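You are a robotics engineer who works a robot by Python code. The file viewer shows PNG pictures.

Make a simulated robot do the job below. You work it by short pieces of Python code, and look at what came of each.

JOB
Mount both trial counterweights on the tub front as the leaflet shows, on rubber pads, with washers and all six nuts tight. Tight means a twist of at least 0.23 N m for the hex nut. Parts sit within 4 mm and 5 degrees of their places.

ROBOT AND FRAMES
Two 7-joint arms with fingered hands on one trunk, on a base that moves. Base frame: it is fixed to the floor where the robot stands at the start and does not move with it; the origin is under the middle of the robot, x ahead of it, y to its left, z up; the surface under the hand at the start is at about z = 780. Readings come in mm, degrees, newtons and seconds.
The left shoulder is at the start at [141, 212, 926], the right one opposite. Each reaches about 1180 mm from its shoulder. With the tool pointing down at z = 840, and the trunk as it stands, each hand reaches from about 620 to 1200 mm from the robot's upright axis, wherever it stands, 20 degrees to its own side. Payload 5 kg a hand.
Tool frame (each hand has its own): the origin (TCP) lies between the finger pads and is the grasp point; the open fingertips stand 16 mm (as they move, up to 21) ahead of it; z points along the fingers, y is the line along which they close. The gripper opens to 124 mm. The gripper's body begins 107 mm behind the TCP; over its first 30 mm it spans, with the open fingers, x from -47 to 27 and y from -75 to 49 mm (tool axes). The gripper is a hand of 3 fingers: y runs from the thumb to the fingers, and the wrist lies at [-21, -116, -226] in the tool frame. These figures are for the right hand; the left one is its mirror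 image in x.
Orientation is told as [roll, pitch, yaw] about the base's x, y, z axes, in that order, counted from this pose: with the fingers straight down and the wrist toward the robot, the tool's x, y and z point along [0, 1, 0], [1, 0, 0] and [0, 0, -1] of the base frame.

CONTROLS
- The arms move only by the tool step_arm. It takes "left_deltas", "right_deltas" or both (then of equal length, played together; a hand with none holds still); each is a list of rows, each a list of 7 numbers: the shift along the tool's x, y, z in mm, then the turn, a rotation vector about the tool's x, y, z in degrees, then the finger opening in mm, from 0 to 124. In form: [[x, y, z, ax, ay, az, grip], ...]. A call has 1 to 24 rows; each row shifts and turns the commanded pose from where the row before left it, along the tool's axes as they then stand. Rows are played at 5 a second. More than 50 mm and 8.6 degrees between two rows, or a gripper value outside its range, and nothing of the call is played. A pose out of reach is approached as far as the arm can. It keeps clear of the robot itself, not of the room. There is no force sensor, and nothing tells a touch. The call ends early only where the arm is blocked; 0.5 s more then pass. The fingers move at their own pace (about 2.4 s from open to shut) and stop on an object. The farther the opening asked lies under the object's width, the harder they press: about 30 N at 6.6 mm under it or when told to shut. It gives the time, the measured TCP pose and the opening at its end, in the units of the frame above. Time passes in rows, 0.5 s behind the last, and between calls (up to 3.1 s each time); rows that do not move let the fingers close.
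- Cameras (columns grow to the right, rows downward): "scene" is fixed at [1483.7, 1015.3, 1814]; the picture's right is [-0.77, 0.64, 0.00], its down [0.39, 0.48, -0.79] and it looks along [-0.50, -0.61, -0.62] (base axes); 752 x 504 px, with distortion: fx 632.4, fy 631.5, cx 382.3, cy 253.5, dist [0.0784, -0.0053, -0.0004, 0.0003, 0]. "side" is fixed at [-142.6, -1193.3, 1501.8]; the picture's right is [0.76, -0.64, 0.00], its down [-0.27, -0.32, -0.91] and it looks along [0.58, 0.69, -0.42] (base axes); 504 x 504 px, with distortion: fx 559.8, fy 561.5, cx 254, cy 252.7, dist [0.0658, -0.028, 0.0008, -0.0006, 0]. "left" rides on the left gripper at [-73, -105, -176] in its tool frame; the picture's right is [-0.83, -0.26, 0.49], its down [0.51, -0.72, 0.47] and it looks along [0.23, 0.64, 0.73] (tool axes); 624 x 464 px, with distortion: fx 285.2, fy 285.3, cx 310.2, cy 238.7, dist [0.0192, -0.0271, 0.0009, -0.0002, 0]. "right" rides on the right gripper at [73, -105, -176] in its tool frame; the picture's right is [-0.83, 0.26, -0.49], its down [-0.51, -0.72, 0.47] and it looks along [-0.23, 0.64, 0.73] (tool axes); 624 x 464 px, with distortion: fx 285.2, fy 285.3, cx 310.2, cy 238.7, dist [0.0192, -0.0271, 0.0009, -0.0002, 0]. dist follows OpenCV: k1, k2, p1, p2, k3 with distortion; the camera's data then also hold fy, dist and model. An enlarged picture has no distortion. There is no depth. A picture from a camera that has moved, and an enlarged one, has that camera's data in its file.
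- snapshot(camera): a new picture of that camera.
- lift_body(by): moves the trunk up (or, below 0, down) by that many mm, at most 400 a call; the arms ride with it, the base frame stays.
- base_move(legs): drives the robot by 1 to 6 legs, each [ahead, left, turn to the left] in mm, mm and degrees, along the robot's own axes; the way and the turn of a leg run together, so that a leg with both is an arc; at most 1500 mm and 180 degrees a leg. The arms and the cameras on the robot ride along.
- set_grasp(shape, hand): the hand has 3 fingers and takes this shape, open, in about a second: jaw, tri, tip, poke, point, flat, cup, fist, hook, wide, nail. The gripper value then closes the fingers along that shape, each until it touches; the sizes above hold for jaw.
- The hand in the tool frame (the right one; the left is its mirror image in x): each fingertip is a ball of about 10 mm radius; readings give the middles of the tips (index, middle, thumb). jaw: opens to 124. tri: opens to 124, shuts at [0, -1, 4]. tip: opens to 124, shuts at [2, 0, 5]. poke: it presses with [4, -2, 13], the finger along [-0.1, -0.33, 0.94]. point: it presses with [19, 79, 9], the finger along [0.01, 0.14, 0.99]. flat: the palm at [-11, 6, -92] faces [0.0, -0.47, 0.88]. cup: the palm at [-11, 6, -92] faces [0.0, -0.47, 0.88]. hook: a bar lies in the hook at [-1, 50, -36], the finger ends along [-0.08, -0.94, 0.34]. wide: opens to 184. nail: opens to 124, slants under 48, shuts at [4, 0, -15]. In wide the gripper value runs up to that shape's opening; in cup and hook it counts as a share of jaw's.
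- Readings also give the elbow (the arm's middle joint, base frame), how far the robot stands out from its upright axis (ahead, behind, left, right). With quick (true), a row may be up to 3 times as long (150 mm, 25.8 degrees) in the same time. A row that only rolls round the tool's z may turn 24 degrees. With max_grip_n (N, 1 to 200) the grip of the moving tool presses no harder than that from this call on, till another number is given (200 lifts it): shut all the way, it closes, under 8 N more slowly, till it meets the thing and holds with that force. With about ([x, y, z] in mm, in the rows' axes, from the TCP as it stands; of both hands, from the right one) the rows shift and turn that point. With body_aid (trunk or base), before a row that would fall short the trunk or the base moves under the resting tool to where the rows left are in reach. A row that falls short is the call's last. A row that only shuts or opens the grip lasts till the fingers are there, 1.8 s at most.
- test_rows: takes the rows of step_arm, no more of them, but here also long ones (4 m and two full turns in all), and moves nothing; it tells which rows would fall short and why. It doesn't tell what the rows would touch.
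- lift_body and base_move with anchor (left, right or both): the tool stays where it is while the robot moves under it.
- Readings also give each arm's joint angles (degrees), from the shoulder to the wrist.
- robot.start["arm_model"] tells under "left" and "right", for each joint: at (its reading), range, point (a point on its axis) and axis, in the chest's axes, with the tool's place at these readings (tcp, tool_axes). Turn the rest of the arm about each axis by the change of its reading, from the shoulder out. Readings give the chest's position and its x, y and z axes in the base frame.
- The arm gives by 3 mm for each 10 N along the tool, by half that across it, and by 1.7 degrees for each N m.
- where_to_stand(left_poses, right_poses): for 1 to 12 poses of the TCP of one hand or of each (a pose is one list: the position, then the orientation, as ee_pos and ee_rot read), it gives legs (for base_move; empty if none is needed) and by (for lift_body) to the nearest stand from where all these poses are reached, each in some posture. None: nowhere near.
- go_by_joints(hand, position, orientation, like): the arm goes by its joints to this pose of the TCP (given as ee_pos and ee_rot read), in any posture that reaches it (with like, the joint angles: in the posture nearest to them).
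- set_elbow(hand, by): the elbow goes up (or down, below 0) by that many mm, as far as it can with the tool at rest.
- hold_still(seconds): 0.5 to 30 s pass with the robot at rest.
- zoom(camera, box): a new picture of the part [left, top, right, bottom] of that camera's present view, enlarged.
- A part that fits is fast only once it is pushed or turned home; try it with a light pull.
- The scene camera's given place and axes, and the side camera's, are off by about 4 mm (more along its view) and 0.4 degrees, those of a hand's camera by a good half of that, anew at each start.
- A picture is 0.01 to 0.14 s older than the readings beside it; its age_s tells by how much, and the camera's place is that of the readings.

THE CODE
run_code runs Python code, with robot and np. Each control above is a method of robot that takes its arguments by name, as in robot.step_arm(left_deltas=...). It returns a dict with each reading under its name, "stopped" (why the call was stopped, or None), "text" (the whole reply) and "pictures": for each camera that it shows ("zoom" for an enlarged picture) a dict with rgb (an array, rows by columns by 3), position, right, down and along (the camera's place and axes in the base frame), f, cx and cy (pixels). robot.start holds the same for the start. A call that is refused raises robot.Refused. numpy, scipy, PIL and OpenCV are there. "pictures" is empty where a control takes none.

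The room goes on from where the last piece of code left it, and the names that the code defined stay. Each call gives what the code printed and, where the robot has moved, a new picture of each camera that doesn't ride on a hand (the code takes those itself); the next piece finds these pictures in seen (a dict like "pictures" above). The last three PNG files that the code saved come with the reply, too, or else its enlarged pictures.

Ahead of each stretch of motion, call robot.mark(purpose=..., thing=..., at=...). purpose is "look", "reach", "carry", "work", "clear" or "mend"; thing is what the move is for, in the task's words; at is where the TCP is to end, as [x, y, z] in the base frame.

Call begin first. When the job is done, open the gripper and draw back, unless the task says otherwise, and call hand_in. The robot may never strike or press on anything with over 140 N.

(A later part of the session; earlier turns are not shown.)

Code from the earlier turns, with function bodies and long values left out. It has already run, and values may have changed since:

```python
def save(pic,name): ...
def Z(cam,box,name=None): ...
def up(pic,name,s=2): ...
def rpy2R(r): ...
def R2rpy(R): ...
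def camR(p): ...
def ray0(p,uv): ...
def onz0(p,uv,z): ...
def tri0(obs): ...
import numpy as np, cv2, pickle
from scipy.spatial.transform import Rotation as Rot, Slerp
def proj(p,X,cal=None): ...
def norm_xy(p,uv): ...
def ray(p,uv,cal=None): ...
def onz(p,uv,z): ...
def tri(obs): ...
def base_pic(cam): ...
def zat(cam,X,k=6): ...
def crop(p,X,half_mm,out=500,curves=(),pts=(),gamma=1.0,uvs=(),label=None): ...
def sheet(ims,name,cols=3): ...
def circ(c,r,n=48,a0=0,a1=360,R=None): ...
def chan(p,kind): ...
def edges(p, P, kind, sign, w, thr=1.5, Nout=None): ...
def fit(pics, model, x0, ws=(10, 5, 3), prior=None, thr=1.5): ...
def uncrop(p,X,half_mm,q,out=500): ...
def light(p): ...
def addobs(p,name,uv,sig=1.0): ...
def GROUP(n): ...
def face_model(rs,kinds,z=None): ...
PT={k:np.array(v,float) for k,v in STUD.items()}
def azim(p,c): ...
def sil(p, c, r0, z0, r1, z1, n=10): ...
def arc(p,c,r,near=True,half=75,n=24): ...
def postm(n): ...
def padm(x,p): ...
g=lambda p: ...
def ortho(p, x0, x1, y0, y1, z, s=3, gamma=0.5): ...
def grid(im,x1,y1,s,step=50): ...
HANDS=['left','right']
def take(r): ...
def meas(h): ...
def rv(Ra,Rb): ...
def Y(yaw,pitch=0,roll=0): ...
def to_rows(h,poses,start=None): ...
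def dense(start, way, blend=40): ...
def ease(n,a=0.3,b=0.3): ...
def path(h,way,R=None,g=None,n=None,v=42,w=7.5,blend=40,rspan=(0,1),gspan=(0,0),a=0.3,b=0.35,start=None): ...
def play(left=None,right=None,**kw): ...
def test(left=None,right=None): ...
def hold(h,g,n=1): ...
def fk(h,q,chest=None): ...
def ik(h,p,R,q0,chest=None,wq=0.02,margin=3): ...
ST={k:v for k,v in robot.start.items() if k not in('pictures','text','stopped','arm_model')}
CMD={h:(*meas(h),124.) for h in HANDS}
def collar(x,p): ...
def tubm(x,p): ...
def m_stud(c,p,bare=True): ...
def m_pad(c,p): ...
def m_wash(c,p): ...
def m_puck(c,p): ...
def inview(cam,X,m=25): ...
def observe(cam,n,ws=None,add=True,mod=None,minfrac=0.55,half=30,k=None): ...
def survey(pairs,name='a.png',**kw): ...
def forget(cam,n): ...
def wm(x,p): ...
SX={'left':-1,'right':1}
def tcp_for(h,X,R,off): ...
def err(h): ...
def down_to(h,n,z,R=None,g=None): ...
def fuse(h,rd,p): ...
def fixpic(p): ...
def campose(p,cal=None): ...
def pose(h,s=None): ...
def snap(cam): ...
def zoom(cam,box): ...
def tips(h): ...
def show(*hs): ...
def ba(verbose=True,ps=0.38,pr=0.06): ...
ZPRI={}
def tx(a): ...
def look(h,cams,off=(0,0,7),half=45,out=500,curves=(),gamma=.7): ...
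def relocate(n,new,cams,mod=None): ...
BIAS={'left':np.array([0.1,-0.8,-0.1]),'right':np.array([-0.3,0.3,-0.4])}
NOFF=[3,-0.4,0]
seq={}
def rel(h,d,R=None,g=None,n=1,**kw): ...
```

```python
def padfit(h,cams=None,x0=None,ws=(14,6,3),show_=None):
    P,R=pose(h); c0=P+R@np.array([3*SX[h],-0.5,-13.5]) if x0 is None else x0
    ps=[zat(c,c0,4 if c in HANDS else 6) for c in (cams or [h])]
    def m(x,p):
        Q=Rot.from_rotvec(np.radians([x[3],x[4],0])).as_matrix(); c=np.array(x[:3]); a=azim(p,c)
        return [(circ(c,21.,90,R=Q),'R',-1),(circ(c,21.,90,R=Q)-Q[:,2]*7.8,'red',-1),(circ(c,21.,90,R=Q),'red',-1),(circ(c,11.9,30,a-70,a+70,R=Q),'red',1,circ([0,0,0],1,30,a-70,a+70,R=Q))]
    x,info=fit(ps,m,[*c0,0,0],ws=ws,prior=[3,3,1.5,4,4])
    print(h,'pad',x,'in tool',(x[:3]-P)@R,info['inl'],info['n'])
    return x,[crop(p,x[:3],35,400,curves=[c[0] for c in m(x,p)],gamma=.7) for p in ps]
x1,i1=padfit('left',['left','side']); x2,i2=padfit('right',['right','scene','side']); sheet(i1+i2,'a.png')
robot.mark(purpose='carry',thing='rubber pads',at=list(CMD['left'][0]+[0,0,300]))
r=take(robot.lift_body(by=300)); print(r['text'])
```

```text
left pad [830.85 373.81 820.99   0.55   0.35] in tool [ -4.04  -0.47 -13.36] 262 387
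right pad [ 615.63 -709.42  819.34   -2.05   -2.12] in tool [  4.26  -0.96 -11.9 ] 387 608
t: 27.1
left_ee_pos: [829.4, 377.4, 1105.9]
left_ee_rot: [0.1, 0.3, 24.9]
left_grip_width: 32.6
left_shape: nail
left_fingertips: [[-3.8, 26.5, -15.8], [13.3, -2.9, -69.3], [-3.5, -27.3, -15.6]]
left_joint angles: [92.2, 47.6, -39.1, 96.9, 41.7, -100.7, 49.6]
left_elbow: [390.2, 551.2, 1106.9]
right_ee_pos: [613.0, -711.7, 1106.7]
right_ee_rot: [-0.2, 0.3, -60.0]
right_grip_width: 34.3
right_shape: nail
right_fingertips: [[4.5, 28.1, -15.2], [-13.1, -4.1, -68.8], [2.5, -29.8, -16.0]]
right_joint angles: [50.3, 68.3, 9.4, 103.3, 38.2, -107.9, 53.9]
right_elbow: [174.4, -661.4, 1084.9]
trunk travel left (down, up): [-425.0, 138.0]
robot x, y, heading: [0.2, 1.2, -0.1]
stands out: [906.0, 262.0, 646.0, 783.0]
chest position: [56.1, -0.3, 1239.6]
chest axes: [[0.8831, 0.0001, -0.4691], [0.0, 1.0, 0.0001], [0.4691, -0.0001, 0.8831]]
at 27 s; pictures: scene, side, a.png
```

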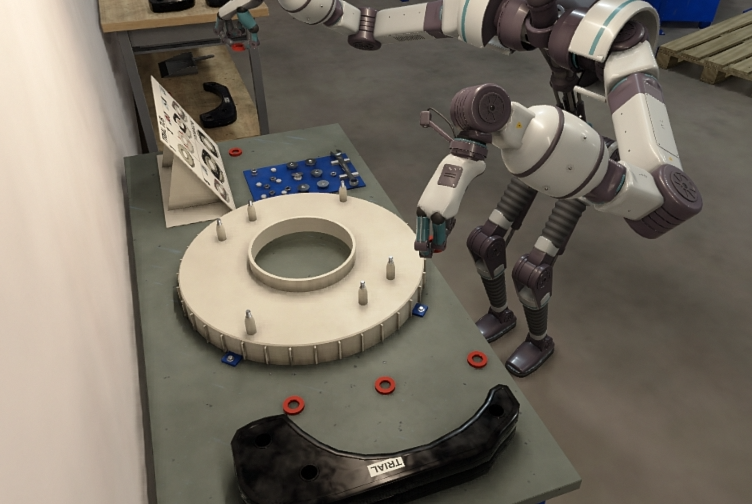

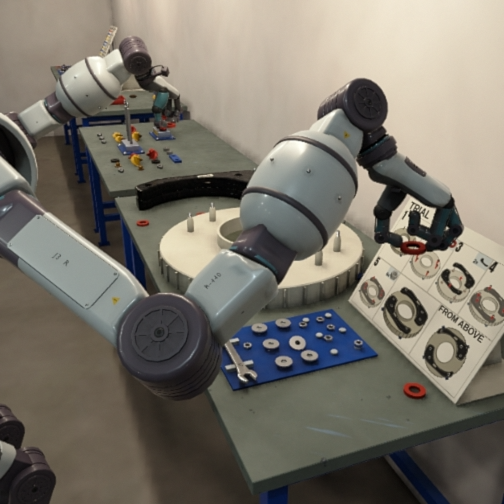

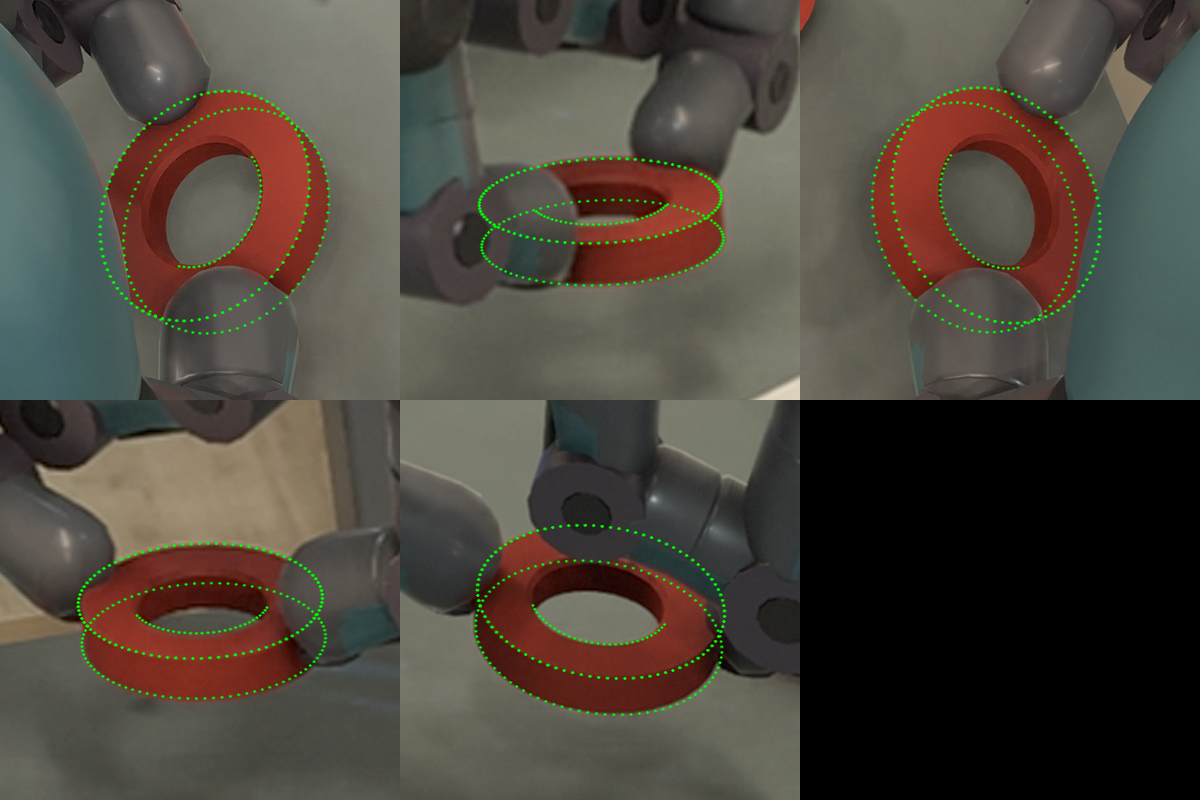

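```python
for h in HANDS: CMD[h]=(CMD[h][0]+[0,0,300],CMD[h][1],CMD[h][2])
show()
robot.mark(purpose='carry',thing='rubber pads',at=[1112,264,1107])
b0=np.array(ST['robot x, y, heading'])
r=take(robot.base_move(legs=[[170,219,-19.5]])); print(r['text'])
def rebase(b0):
    b1=np.array(ST['robot x, y, heading']); Q=Rot.from_euler('z',b1[2]-b0[2],degrees=True).as_matrix()
    for h in HANDS:
        p,R,g=CMD[h]; CMD[h]=(Q@(p-[b0[0],b0[1],0])+[b1[0],b1[1],0],Q@R,g)
rebase(b0); show()
survey([('left',n) for n in ['p1','S1','S5','S2']]+[('right',n) for n in ['p5','w1','w2','w3','w4','w5']])
```

```text
left p [ 829.2  377.2 1106. ] rpy [ 0.1  0.3 24.9] dp [-0.24 -0.5  -1.8 ] dr [-0.02  0.34 -0.13] g 32.6 tips [[-3.8, 26.5, -15.8], [13.3, -2.9, -69.3], [-3.5, -27.3, -15.6]] q [92, 48, -39, 97, 42, -101, 50] elb [390.0, 551.0, 1107.0]
right p [ 612.8 -712.2 1106.5] rpy [ -0.1   0.3 -60. ] dp [-0.37  0.4  -1.87] dr [0.19 0.24 0.02] g 34.3 tips [[4.5, 28.1, -15.2], [-13.1, -4.1, -68.8], [2.5, -29.8, -16.0]] q [50, 68, 9, 103, 38, -108, 54] elb [174.0, -661.0, 1085.0]
stop 12 t 27.1 chest [56.1, -0.3, 1239.6] base [0.2, 1.2, -0.1]
t: 30.1
left_ee_pos: [1113.5, 264.4, 1106.6]
left_ee_rot: [-0.4, 0.0, 5.3]
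left_grip_width: 32.6
left_shape: nail
left_fingertips: [[-3.8, 26.5, -15.8], [13.3, -2.9, -69.3], [-3.5, -27.3, -15.6]]
left_joint angles: [92.2, 47.6, -39.0, 97.0, 41.7, -100.4, 49.8]
left_elbow: [759.7, 572.2, 1106.6]
right_ee_pos: [544.4, -689.3, 1107.5]
right_ee_rot: [0.0, 0.3, -79.6]
right_grip_width: 34.3
right_shape: nail
right_fingertips: [[4.5, 28.1, -15.2], [-13.1, -4.1, -68.8], [2.5, -29.8, -16.0]]
right_joint angles: [50.2, 68.3, 9.5, 103.3, 38.2, -107.8, 53.9]
right_elbow: [143.0, -491.1, 1083.4]
trunk travel left (down, up): [-424.0, 139.0]
robot x, y, heading: [202.2, 186.2, -19.2]
stands out: [907.0, 262.0, 647.0, 782.0]
chest position: [259.6, 167.7, 1238.5]
chest axes: [[0.8319, -0.2965, -0.4691], [0.3355, 0.942, -0.0004], [0.442, -0.1571, 0.8832]]
left p [1113.9  263.2 1107. ] rpy [-0.3  0.   5.3] dp [ 4.96 -7.45 -0.77] dr [-0.29 -0.   -0.61] g 32.6 tips [[-3.8, 26.5, -15.8], [13.3, -2.9, -69.3], [-3.5, -27.3, -15.6]] q [92, 48, -39, 97, 42, -100, 50] elb [760.0, 572.0, 1107.0]
right p [ 544.4 -689.8 1107.2] rpy [ -0.1   0.2 -79.6] dp [-3.5  -0.9  -1.17] dr [ 0.22  0.09 -0.52] g 34.3 tips [[4.5, 28.1, -15.2], [-13.1, -4.1, -68.8], [2.5, -29.8, -16.0]] q [50, 68, 10, 103, 38, -108, 54] elb [143.0, -491.0, 1083.0]
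stop 13 t 30.1 chest [259.6, 167.7, 1238.5] base [202.2, 186.2, -19.2]
left p1 1.0 [0.52 0.06] | left S1 0.56 [ 0.14 -0.85] | right p5 1.0 [-0.42 -0.14] |
at 30 s; pictures: scene, side, a.png
```

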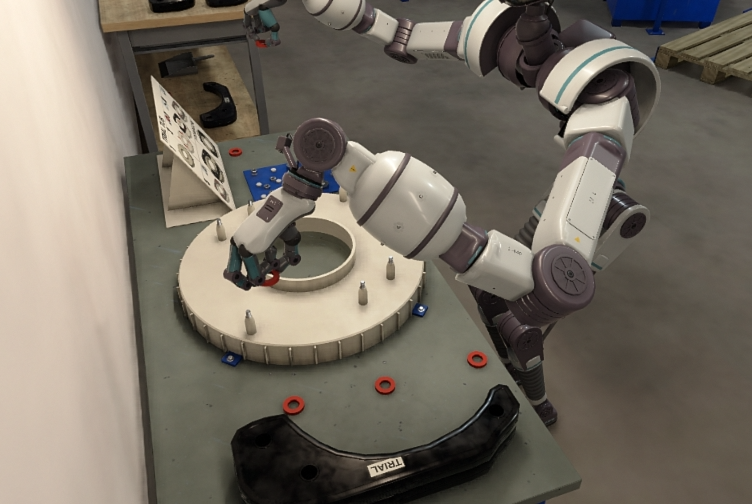

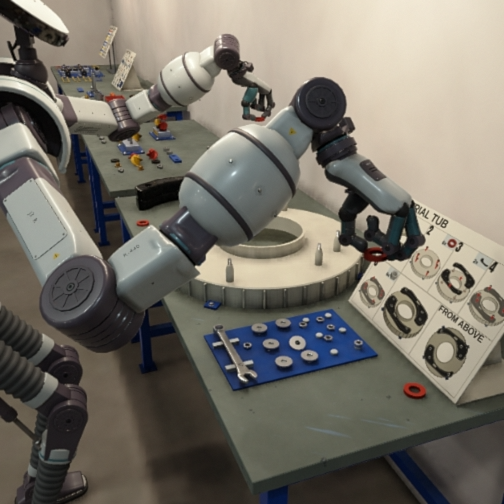

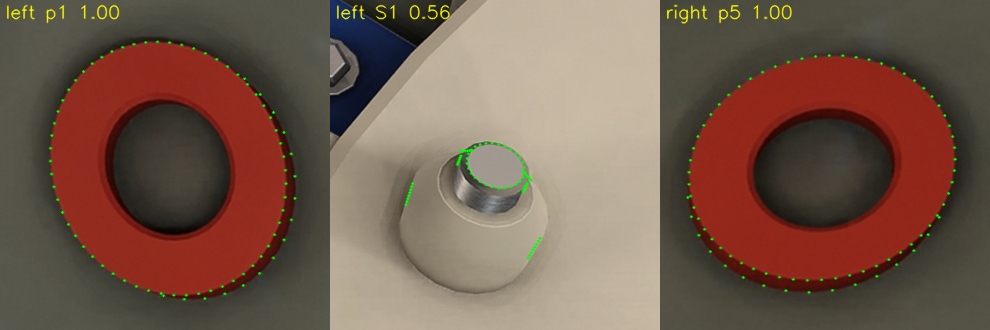

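```python
forget('left','S1')
def sync(h,k=0.4):
    P,R=pose(h); p,Q,g=CMD[h]; CMD[h]=(p+k*(P-p),Rot.from_rotvec(k*np.radians(rv(Q,R))).as_matrix()@Q,g)
for h in HANDS: sync(h,1.0)
INH={'left':np.array([-4.04,-0.47,-13.36]),'right':np.array([4.26,-0.96,-11.9])}
seq={}
for h,n,yaw in(('left','S1',-15),('right','S3',-35)):
    R=Y(yaw); t=PT[n]+[0,0,22]-R@INH[h]
    seq[h]=path(h,[t+[0,0,90],t],R,blend=100,n=18)
print(test(seq['left'],seq['right']))
robot.mark(purpose='carry',thing='rubber pads',at=list(seq['left'][-1][0]))
r=play(seq['left'],seq['right']); show()
survey([('left','S1'),('right','S3'),('right','S2')],add=False)
x1,i1=padfit('left',['left','scene','side']); x2,i2=padfit('right',['right','scene','side']); sheet(i1+i2,'b.png')
```

```text
every row is in reach
left fingertips at the last pose, as now bent (base frame): [[1113.0, 90.0, 926.0], [1089.0, 114.0, 980.0], [1061.0, 105.0, 927.0]]
right fingertips at the last pose, as now bent (base frame): [[894.0, -283.0, 928.0], [859.0, -279.0, 982.0], [848.0, -252.0, 929.0]]
left p [1089.8  101.1  911.5] rpy [  0.2   0.  -15. ] dp [0.1  0.58 0.44] dr [ 0.16 -0.03 -0.04] g 32.6 tips [[-3.8, 26.5, -15.8], [13.3, -2.9, -69.3], [-3.5, -27.3, -15.6]] q [82, 38, -48, 94, 36, -81, 44] elb [750.0, 507.0, 1018.0]
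right p [ 870.6 -271.   912.5] rpy [  0.1  -0.1 -35.1] dp [-0.17  0.03 -0.01] dr [ 0.03 -0.12 -0.12] g 34.1 tips [[4.1, 25.9, -15.7], [-13.1, -4.1, -68.8], [2.6, -29.4, -16.8]] q [74, 39, -43, 109, 28, -95, 57] elb [391.0, -402.0, 980.0]
stop 14 t 34.5 chest [259.1, 167.4, 1239.4] base [202.3, 186.2, -19.2]
left S1 0.37 [-0.1 -0.5] | right S3 0.26 [-0.39  0.47] | right S2 0.9 [-0.53 -0.09] | 
left pad [1088.58   97.63  924.64    1.18   -0.25] in tool [ -3.65  -0.26 -13.1 ] 234 354
right pad [ 872.21 -267.23  924.06   -0.08   -3.45] in tool [  4.05  -0.86 -11.5 ] 364 602
at 35 s; pictures: scene, side, a.png, b.png
```

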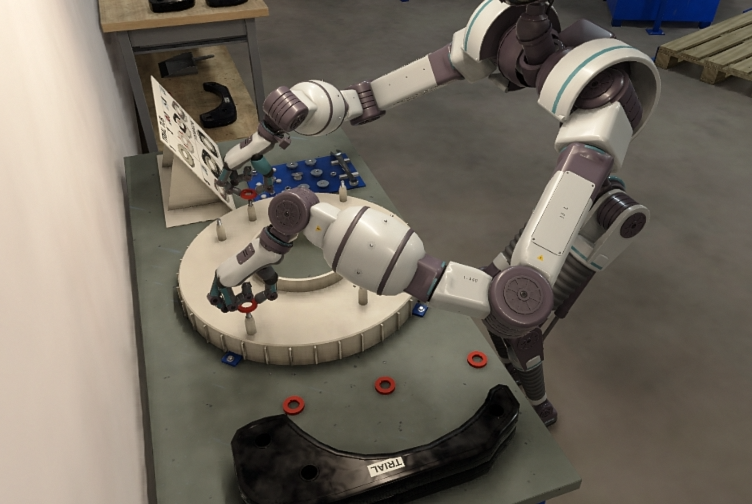

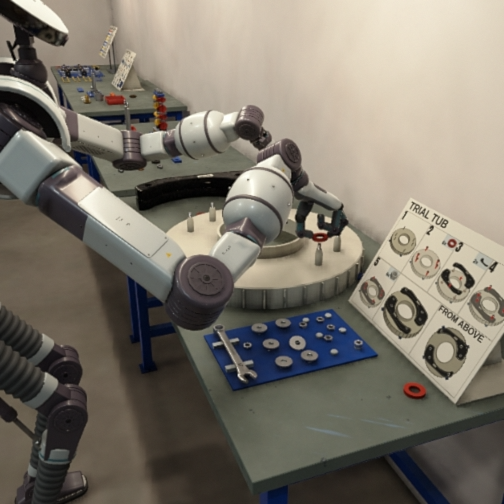

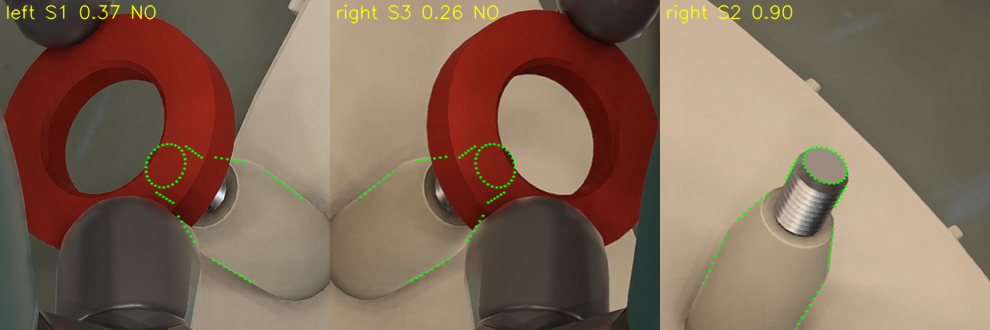

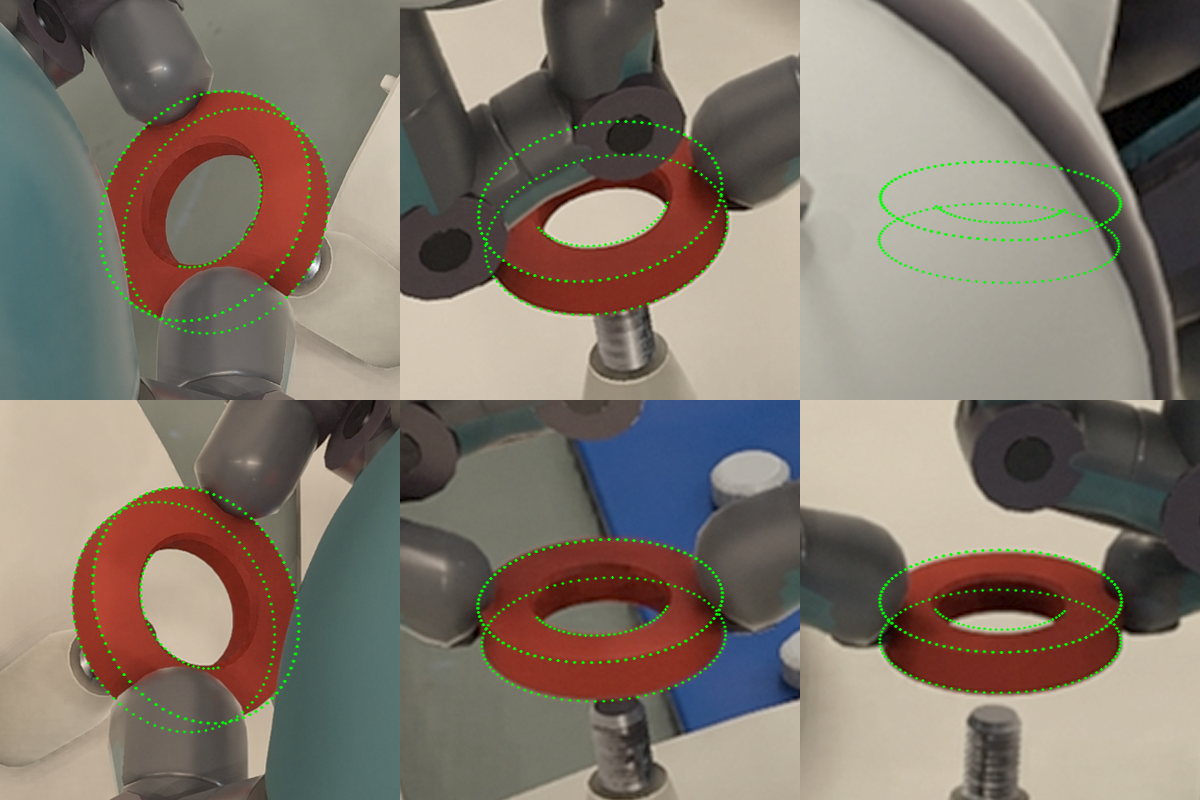

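```python
seq={}
for h,n,x in(('left','S1',x1),('right','S3',x2)):
    d=PT[n]-x[:3]; print(n,PT[n],d); d[2]=867-x[2]; t=CMD[h][0]+d
    seq[h]=path(h,[t+[0,0,45],t],v=10,blend=6)
robot.mark(purpose='carry',thing='rubber pads',at=list(seq['left'][-1][0]))
r=play(seq['left'],seq['right']); show()
sheet(look('left',['left','scene'],half=50,off=(0,0,-10))+look('right',['right','scene','side'],half=50,off=(0,0,-10)),'a.png')
```

```text
S1 [1088.19   96.77  902.47] [ -0.39  -0.86 -22.17]
S3 [ 872.44 -267.02  902.46] [  0.23   0.21 -21.6 ]
left p [1089.2   98.8  854.3] rpy [  0.1   0.  -15. ] dp [-0.09 -0.92  0.83] dr [ 0.09 -0.01 -0.05] g 32.8 tips [[-3.8, 26.5, -15.8], [13.3, -2.9, -69.3], [-3.5, -27.3, -15.6]] q [78, 37, -48, 93, 33, -77, 44] elb [736.0, 507.0, 994.0]
right p [ 871.4 -271.5  854.6] rpy [  0.1  -0.  -35.2] dp [ 0.35 -0.68 -0.86] dr [ 0.03 -0.06 -0.18] g 34.1 tips [[4.1, 25.9, -15.7], [-13.1, -4.1, -68.8], [2.6, -29.4, -16.8]] q [70, 38, -44, 107, 25, -90, 58] elb [374.0, -398.0, 958.0]
stop 15 t 36.5 chest [259.1, 167.5, 1239.4] base [202.3, 186.2, -19.2]
at 37 s; pictures: scene, side, a.png
```

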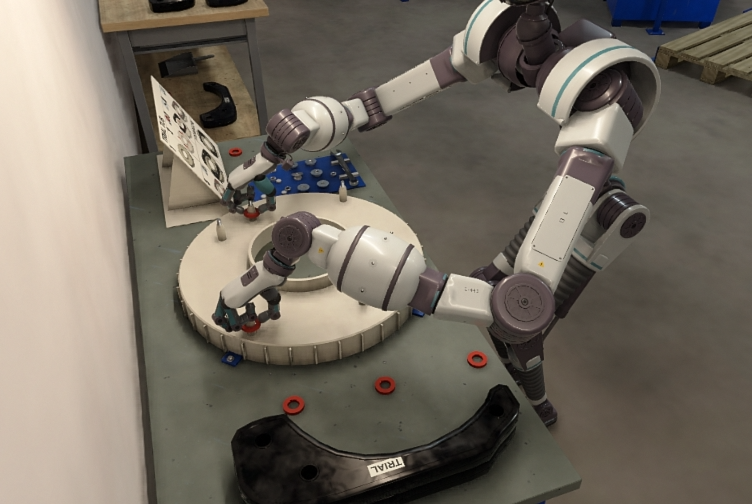

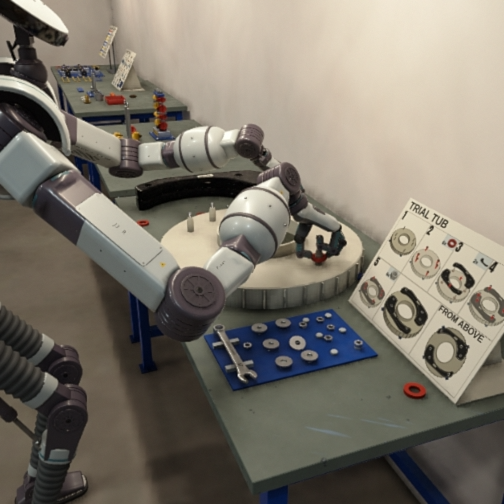

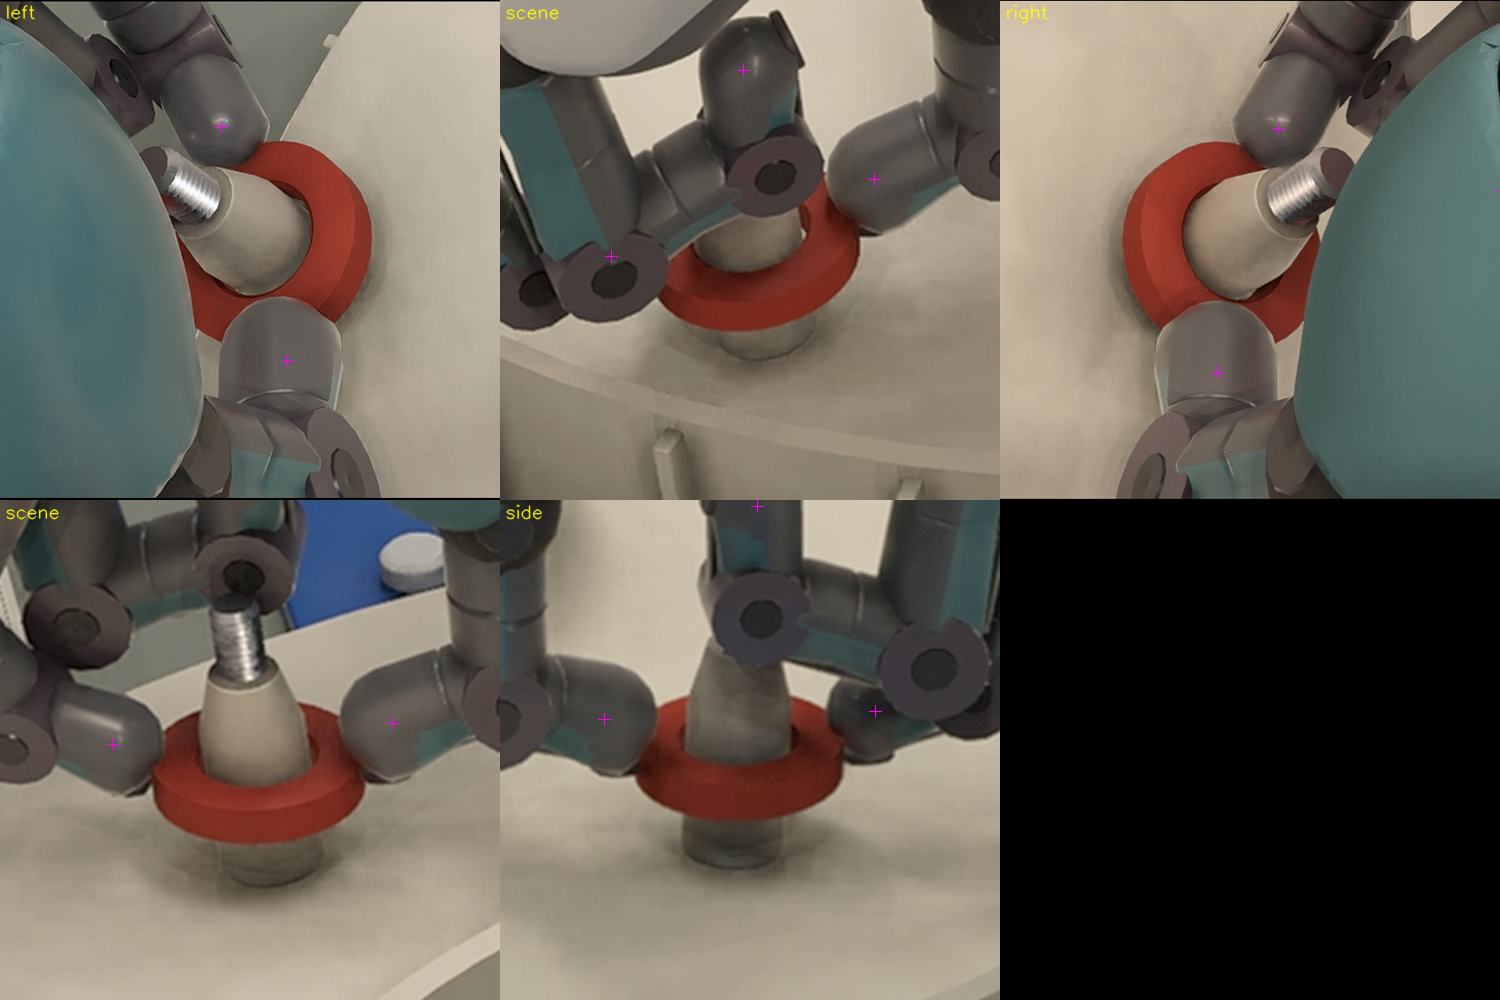

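```python
NOFF=[3.5,-0.5,0]
def release_up(h,up=62,g=47,n=2):
    p,R,_=CMD[h]; p=p-R[:,0]*SX[h]*0.8
    return [(p,R,g)]*n
def to_pad(h,n,yaw,st,zc=935,z=775.8,N=None):
    R=Y(yaw); t=tcp_for(h,PT[n],R,NOFF); t[2]=z; p=st[0]
    a=path(h,[[p[0],p[1],zc],[t[0],t[1],zc-15],t+[0,0,22]],R,48,blend=[30,70],rspan=(0.2,0.85),start=st,n=N,a=0.25,b=0.3,v=46)
    return a+path(h,[t],start=a[-1],v=11,a=0.0,b=0.6)
robot.mark(purpose='clear',thing='rubber pads',at=list(CMD['left'][0]+[0,0,70]))
r=play(release_up('left'),release_up('right'))
for h in HANDS: sync(h,0.3)
A=to_pad('left','p1',-35,CMD['left'],N=18); B=to_pad('right','p5',-80,CMD['right'],N=18)
print(len(A),len(B),test(A,B))
sheet(look('left',['left','scene'],half=50,off=(0,0,-10))+look('right',['right','scene','side'],half=50,off=(0,0,-10)),'a.png')
```

```text
21 21 every row is in reach
left fingertips at the last pose, as now bent (base frame): [[1133.0, 259.0, 790.0], [1111.0, 294.0, 832.0], [1078.0, 298.0, 791.0]]
right fingertips at the last pose, as now bent (base frame): [[690.0, -742.0, 791.0], [668.0, -707.0, 833.0], [678.0, -675.0, 792.0]]
at 38 s; pictures: scene, side, a.png
```

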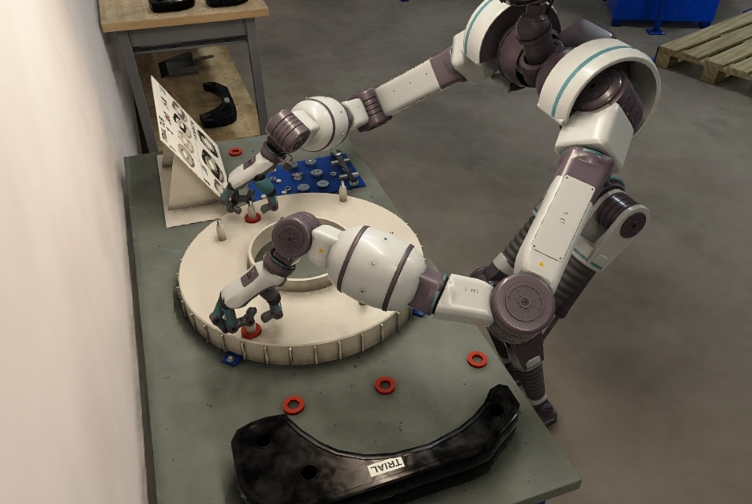

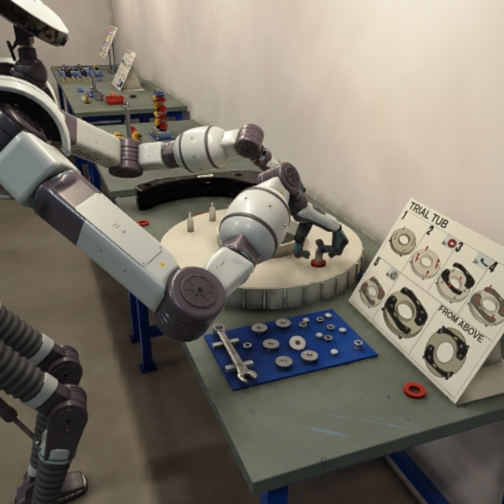

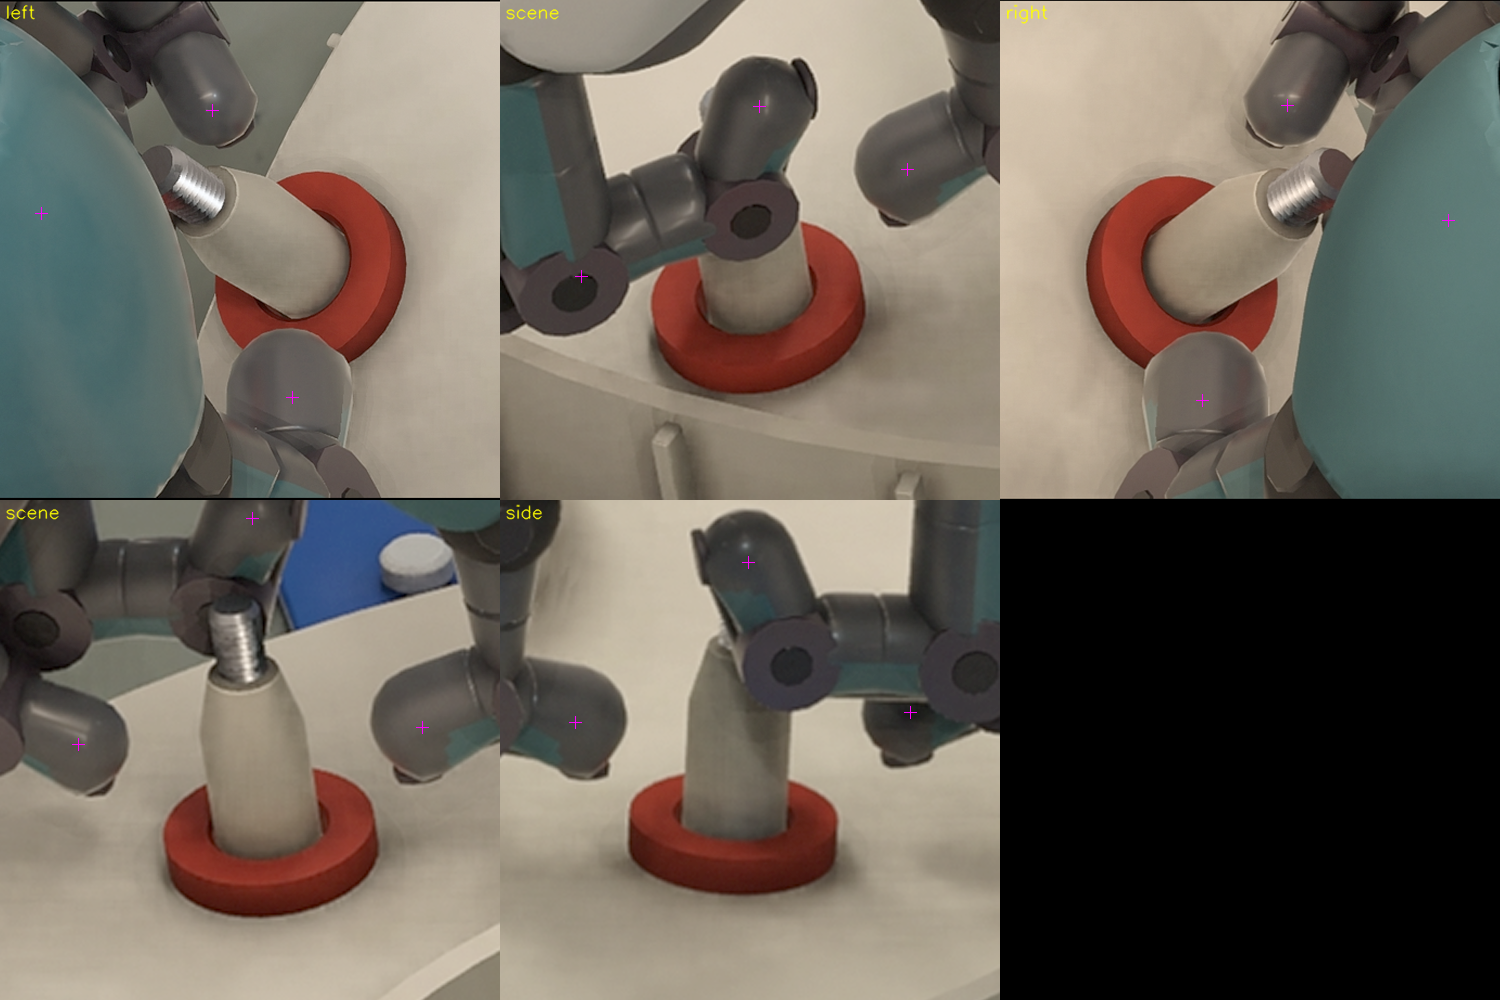

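```python
robot.mark(purpose='reach',thing='rubber pads',at=list(A[-1][0]))
r=play(A,B); show()
def check_pad(h,n):
    r=observe(h,n,ws=(14,6,3)); P,R=pose(h); X=onz(r['p'],proj(r['p'],r['X']),PT[n][2]); print(h,n,r['fr'],'in tool',(X-P)@R); return r['im']
sheet([check_pad('left','p1'),check_pad('right','p5')]+look('left',['scene'],out=330)+look('right',['side'],out=330),'a.png',4)
```

```text
left p [1107.8  279.7  775.2] rpy [  0.1  -0.1 -35. ] dp [-0.37 -0.84 -0.57] dr [ 0.05 -0.13  0.04] g 47.8 tips [[-3.0, 33.3, -14.9], [12.2, -4.9, -57.1], [-2.8, -34.6, -16.1]] q [68, 53, -43, 87, 57, -54, 8] elb [674.0, 635.0, 1008.0]
right p [ 681.9 -709.6  776.4] rpy [  0.1  -0.  -79.9] dp [-0.15 -0.03  0.64] dr [-0.02 -0.1   0.05] g 48.0 tips [[3.4, 32.9, -15.4], [-12.4, -5.2, -56.7], [3.4, -35.0, -16.1]] q [57, 58, -27, 81, 27, -77, 70] elb [218.0, -464.0, 1010.0]
stop 17 t 42.7 chest [259.1, 167.6, 1239.0] base [202.3, 186.2, -19.2]
left p1 0.68 in tool [ -2.85  -0.92 -14.13]
right p5 0.79 in tool [  4.27   0.03 -12.9 ]
at 43 s; pictures: scene, side, a.png
```

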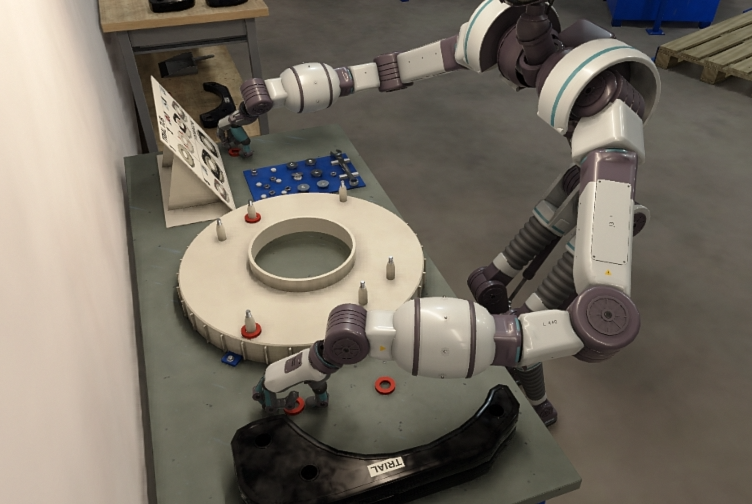

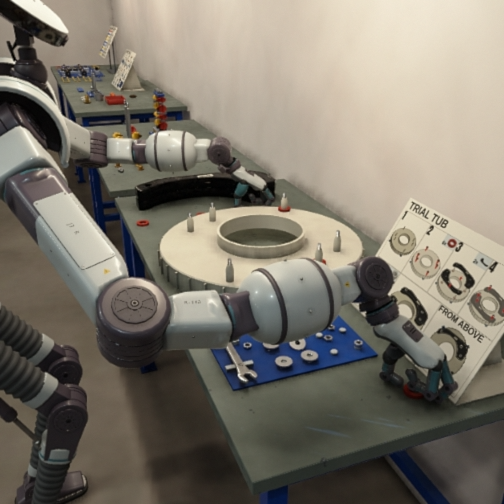

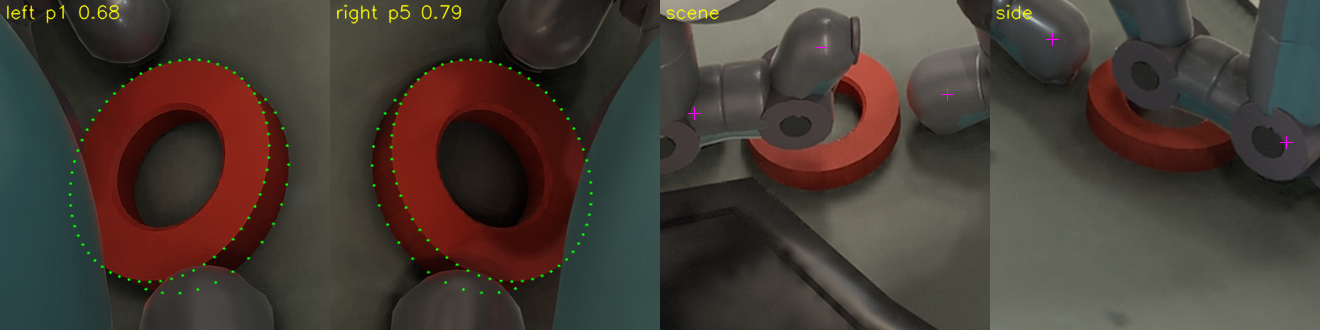

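```python
INH={'left':np.array([-3.6,-0.6,-13.2]),'right':np.array([4.1,-0.7,-12.3])}
def to_stud(h,n,yaw,via=(),zc=945,N=None,hov=22,inh=None):
    R=Y(yaw); t=PT[n]+[0,0,hov]-R@(INH[h] if inh is None else inh); p=CMD[h][0]
    a=path(h,[p+[0,0,24]],v=9,a=0.5,b=0.0)
    return a+path(h,[[p[0],p[1],zc],*via,[t[0],t[1],zc+5],t],R,blend=[70]+[80]*len(via)+[35],rspan=(0.2,0.9),start=a[-1],n=N,a=0.15,b=0.35,v=46)
for h in HANDS: sync(h,0.3)
robot.mark(purpose='reach',thing='rubber pads',at=list(CMD['left'][0]))
r=play(hold('left',0.),hold('right',0.),max_grip_n=5); print(ST['left_grip_width'],ST['right_grip_width'])
A=to_stud('left','S5',-15,N=19); B=to_stud('right','S2',-30,via=[[790,-400,955]],N=19); print(len(A),len(B),test(A,B)[:30])
robot.mark(purpose='carry',thing='rubber pads',at=list(A[-1][0]))
r=play(A,B); show()
x1,i1=padfit('left',['left','scene','side']); x2,i2=padfit('right',['right','scene','side']); sheet(i1+i2,'b.png')
print(PT['S5']-x1[:3],PT['S2']-x2[:3])
```

```text
33.9 34.6
23 23 every row is in reach
left fin
left p [848.7 178.4 911.3] rpy [  0.   -0.2 -15. ] dp [-0.68 -0.7   0.01] dr [-0.04 -0.15  0.05] g 33.2 tips [[-3.7, 26.3, -14.3], [13.2, -3.0, -68.1], [-2.3, -28.0, -16.1]] q [67, 55, -46, 134, 36, -92, 63] elb [665.0, 647.0, 1016.0]
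right p [ 974.8 -243.8  912.9] rpy [ -0.1  -0.2 -30.1] dp [0.12 0.06 0.79] dr [-0.16 -0.12 -0.15] g 32.8 tips [[3.7, 26.3, -14.5], [-12.6, -4.5, -67.3], [2.8, -28.7, -16.6]] q [82, 29, -46, 93, 27, -89, 50] elb [473.0, -357.0, 988.0]
stop 19 t 49.0 chest [258.8, 166.8, 1237.3] base [202.3, 186.2, -19.2]
left pad [847.55 175.74 924.11   0.08   0.36] in tool [ -2.91  -0.4  -12.85] 349 593
right pad [ 975.93 -238.71  924.7     1.06   -3.63] in tool [  4.94  -1.55 -11.77] 315 592
[  0.34   0.08 -21.65] [  0.21  -1.25 -22.24]
at 49 s; pictures: scene, side, b.png
```

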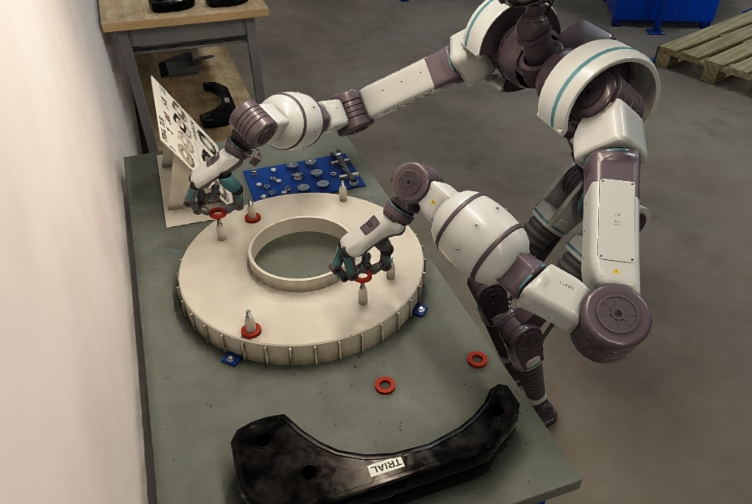

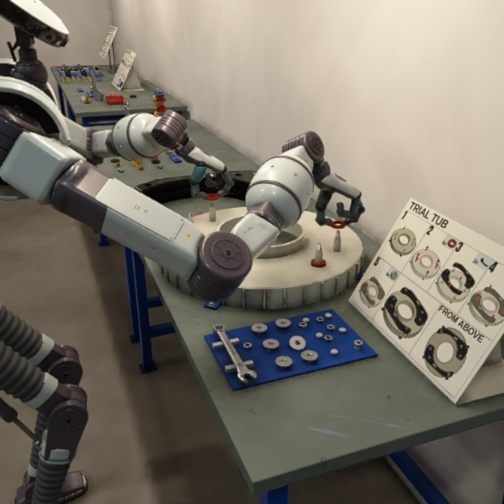

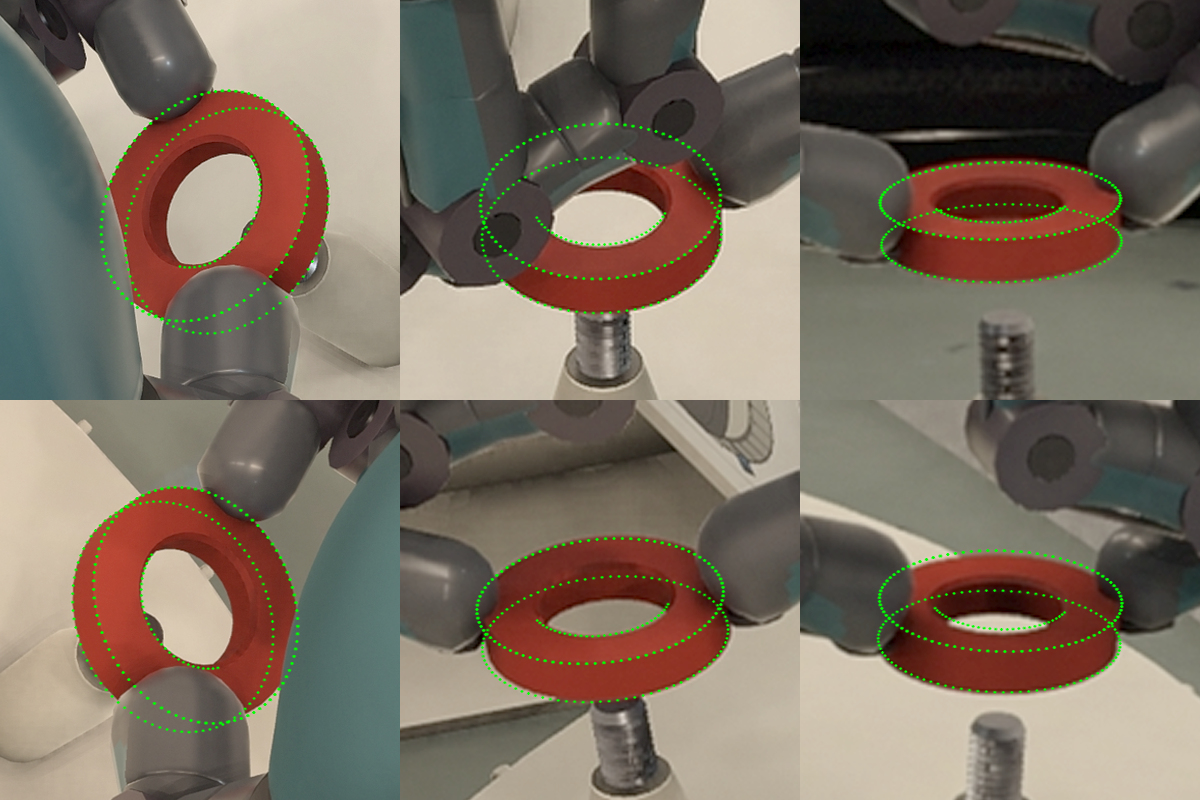

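```python
def lower_pad(h,n,x):
    d=PT[n]-x[:3]; d[2]=866.5-x[2]; t=CMD[h][0]+d
    return path(h,[t+[0,0,45],t],v=11,blend=6)
A=lower_pad('left','S5',x1); B=lower_pad('right','S2',x2)
robot.mark(purpose='carry',thing='rubber pads',at=list(A[-1][0]))
r=play(A,B); print(ST['left_grip_width'],ST['right_grip_width'])
robot.mark(purpose='clear',thing='rubber pads',at=list(CMD['left'][0]+[0,0,70]))
r=play(release_up('left'),release_up('right'))
for h in HANDS: sync(h,0.3)
A=to_pad('left','p2',0,CMD['left'],N=15); p=CMD['right'][0]
B=path('right',[[p[0],p[1],960],[780,-330,970],[590,-440,930]],Y(-35),blend=[40,80],rspan=(0.3,1),n=len(A))
print(len(A),len(B),test(A,B)[:30])
robot.mark(purpose='reach',thing='rubber pad',at=list(A[-1][0]))
r=play(A,B); show()
sheet([check_pad('left','p2')]+[crop(zat('scene',PT[n]-[0,0,30]),PT[n]-[0,0,30],50,330) for n in ['S2','S5']],'a.png',4)
survey([('right',n) for n in ['w1','w2','w3','w4','w5']],name='b.png')
```

```text
33.2 32.8
18 18 every row is in reach
left fin
left p [932.  360.7 776.3] rpy [ 0.2 -0.  -0. ] dp [-1.34  1.3   0.52] dr [ 0.19 -0.   -0.05] g 47.3 tips [[-3.5, 34.2, -14.0], [12.4, -4.9, -57.1], [-3.1, -35.5, -16.5]] q [49, 70, -42, 120, 30, -68, 70] elb [578.0, 746.0, 1069.0]
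right p [ 589.8 -440.7  929.7] rpy [ -0.1  -0.3 -35. ] dp [-0.2  -0.72 -0.34] dr [-0.24 -0.25  0.05] g 48.2 tips [[3.0, 33.9, -15.3], [-13.1, -4.1, -57.4], [3.0, -34.9, -15.9]] q [37, 96, -24, 130, 49, -57, 69] elb [68.0, -495.0, 1271.0]
stop 22 t 56.3 chest [256.7, 168.2, 1240.7] base [202.3, 186.2, -19.2]
left p2 0.82 in tool [ -4.36  -0.02 -13.05]
right w1 1.0 [ 0.66 -0.01] | right w2 1.0 [ 0.53 -0.18] | right w3 0.98 [ 0.32 -0.33] | right w4 0.48 [ 0.51 -0.19] | right w5 0.14 [0.38 0.04] |
at 56 s; pictures: scene, side, a.png, b.png
```

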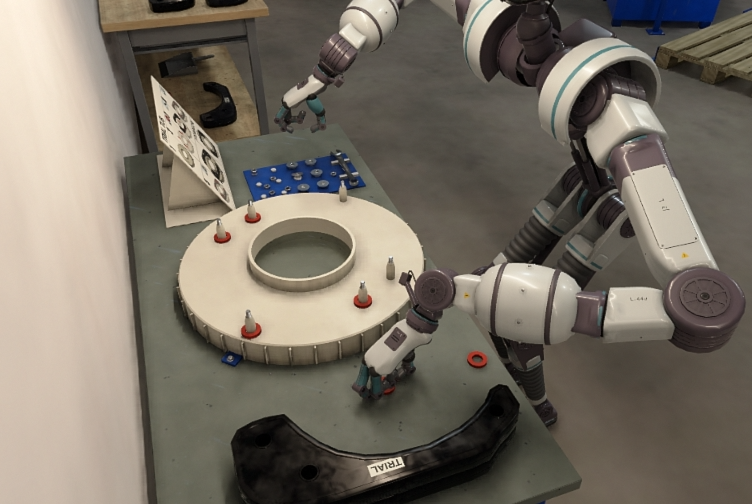

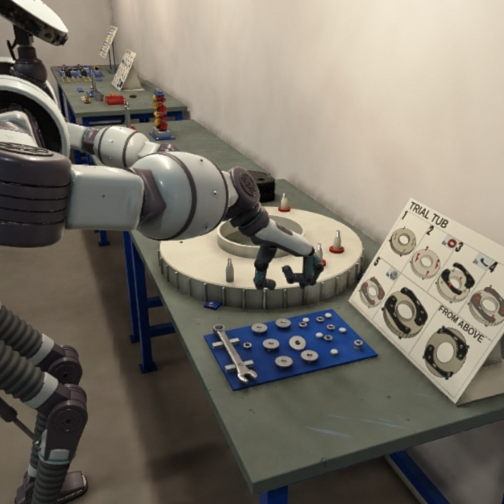

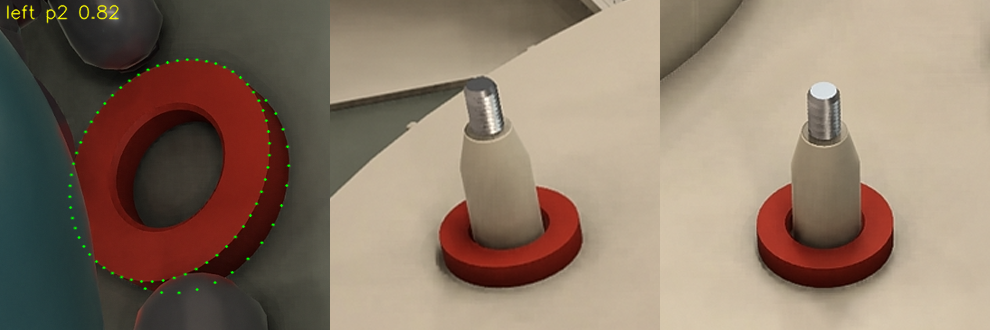

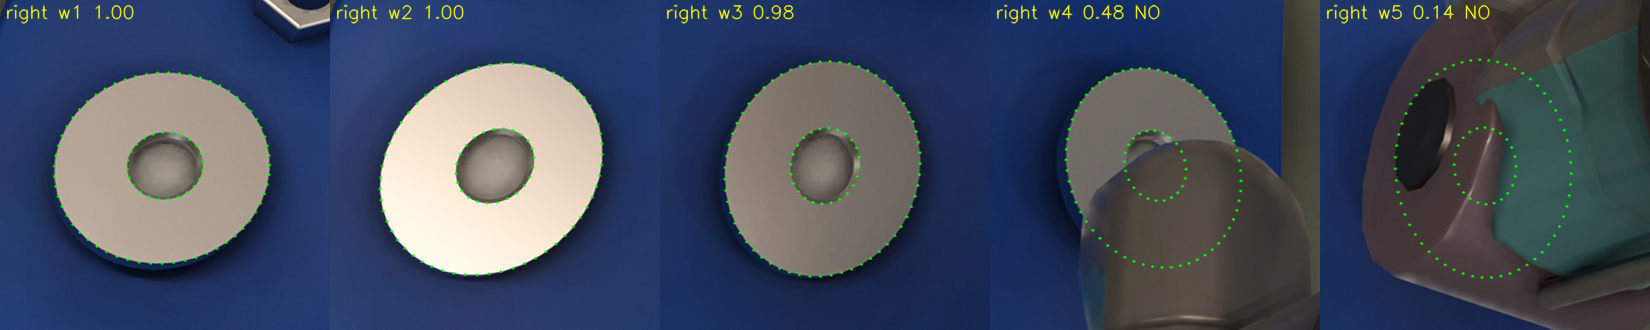

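```python
for yaw in (-60,-15,15,45):
    A=to_stud('left','S4',yaw); A2=A+path('left',[A[-1][0]-[0,0,58]],start=A[-1]); q,e=ik('left',A[-1][0],A[-1][1],np.array(ST['left_joint angles']))
    print(yaw,len(A),test(A2).split('\n')[0],q.round(),round(e,1))
for yaw in (-30,0,30):
    R=Y(yaw); t=tcp_for('left',PT['p4'],R,NOFF); t[2]=776; print('p4',yaw,ik('left',t,R,np.array(ST['left_joint angles'])))
for yaw in (-60,-30,0):
    R=Y(yaw); t=PT['S6']+[0,0,10]; print('S6',yaw,ik('left',t,R,np.array(ST['left_joint angles'])))
```

```text
-60 18 every row is in reach [ 65.  62. -47. 139.  55. -70.  27.] 0.0
-15 16 left hand would fall short: row 13, 14 (row 13: joint 4 at its end (1 is at the shoulder); short by 11.0 mm and 1.0 degrees; another posture of the arm reaches the last pose; with body_aid the robot looks for a place from which the rows are in reach) [  70.   49.  -52.  141.   36. -104.   72.] 18.7
15 16 every row is in reach [ 105.   47.  -92.  141.   46. -112.  123.] 4.6
45 16 every row is in reach [ 121.   38. -108.  135.   69. -112.  161.] 0.0
p4 -30 (array([ 43.61, 100.66, -63.08, 136.86,  10.14, -31.  ,  78.38]), np.float64(0.018940547440938253))
p4 0 (array([ 41.3 ,  95.16, -59.56, 141.  ,  11.21, -57.45, 100.88]), np.float64(5.688718493854991))
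p4 30 (array([ 40.65,  83.41, -52.06, 141.  ,  22.  , -87.57, 116.14]), np.float64(12.410820833989094))
S6 -60 (array([ 84.87,  14.31, -72.58, 121.59,  35.13, -90.04,  50.85]), np.float64(0.05344521101304441))
S6 -30 (array([  83.33,    7.29,  -74.19,  120.28,   23.47, -110.52,   75.91]), np.float64(0.018994369169435817))
S6 0 (array([ 109.55,    2.1 ,  -95.51,  113.84,   51.21, -112.  ,  126.65]), np.float64(0.03653323887498375))
at 56 s; pictures: scene, side
```

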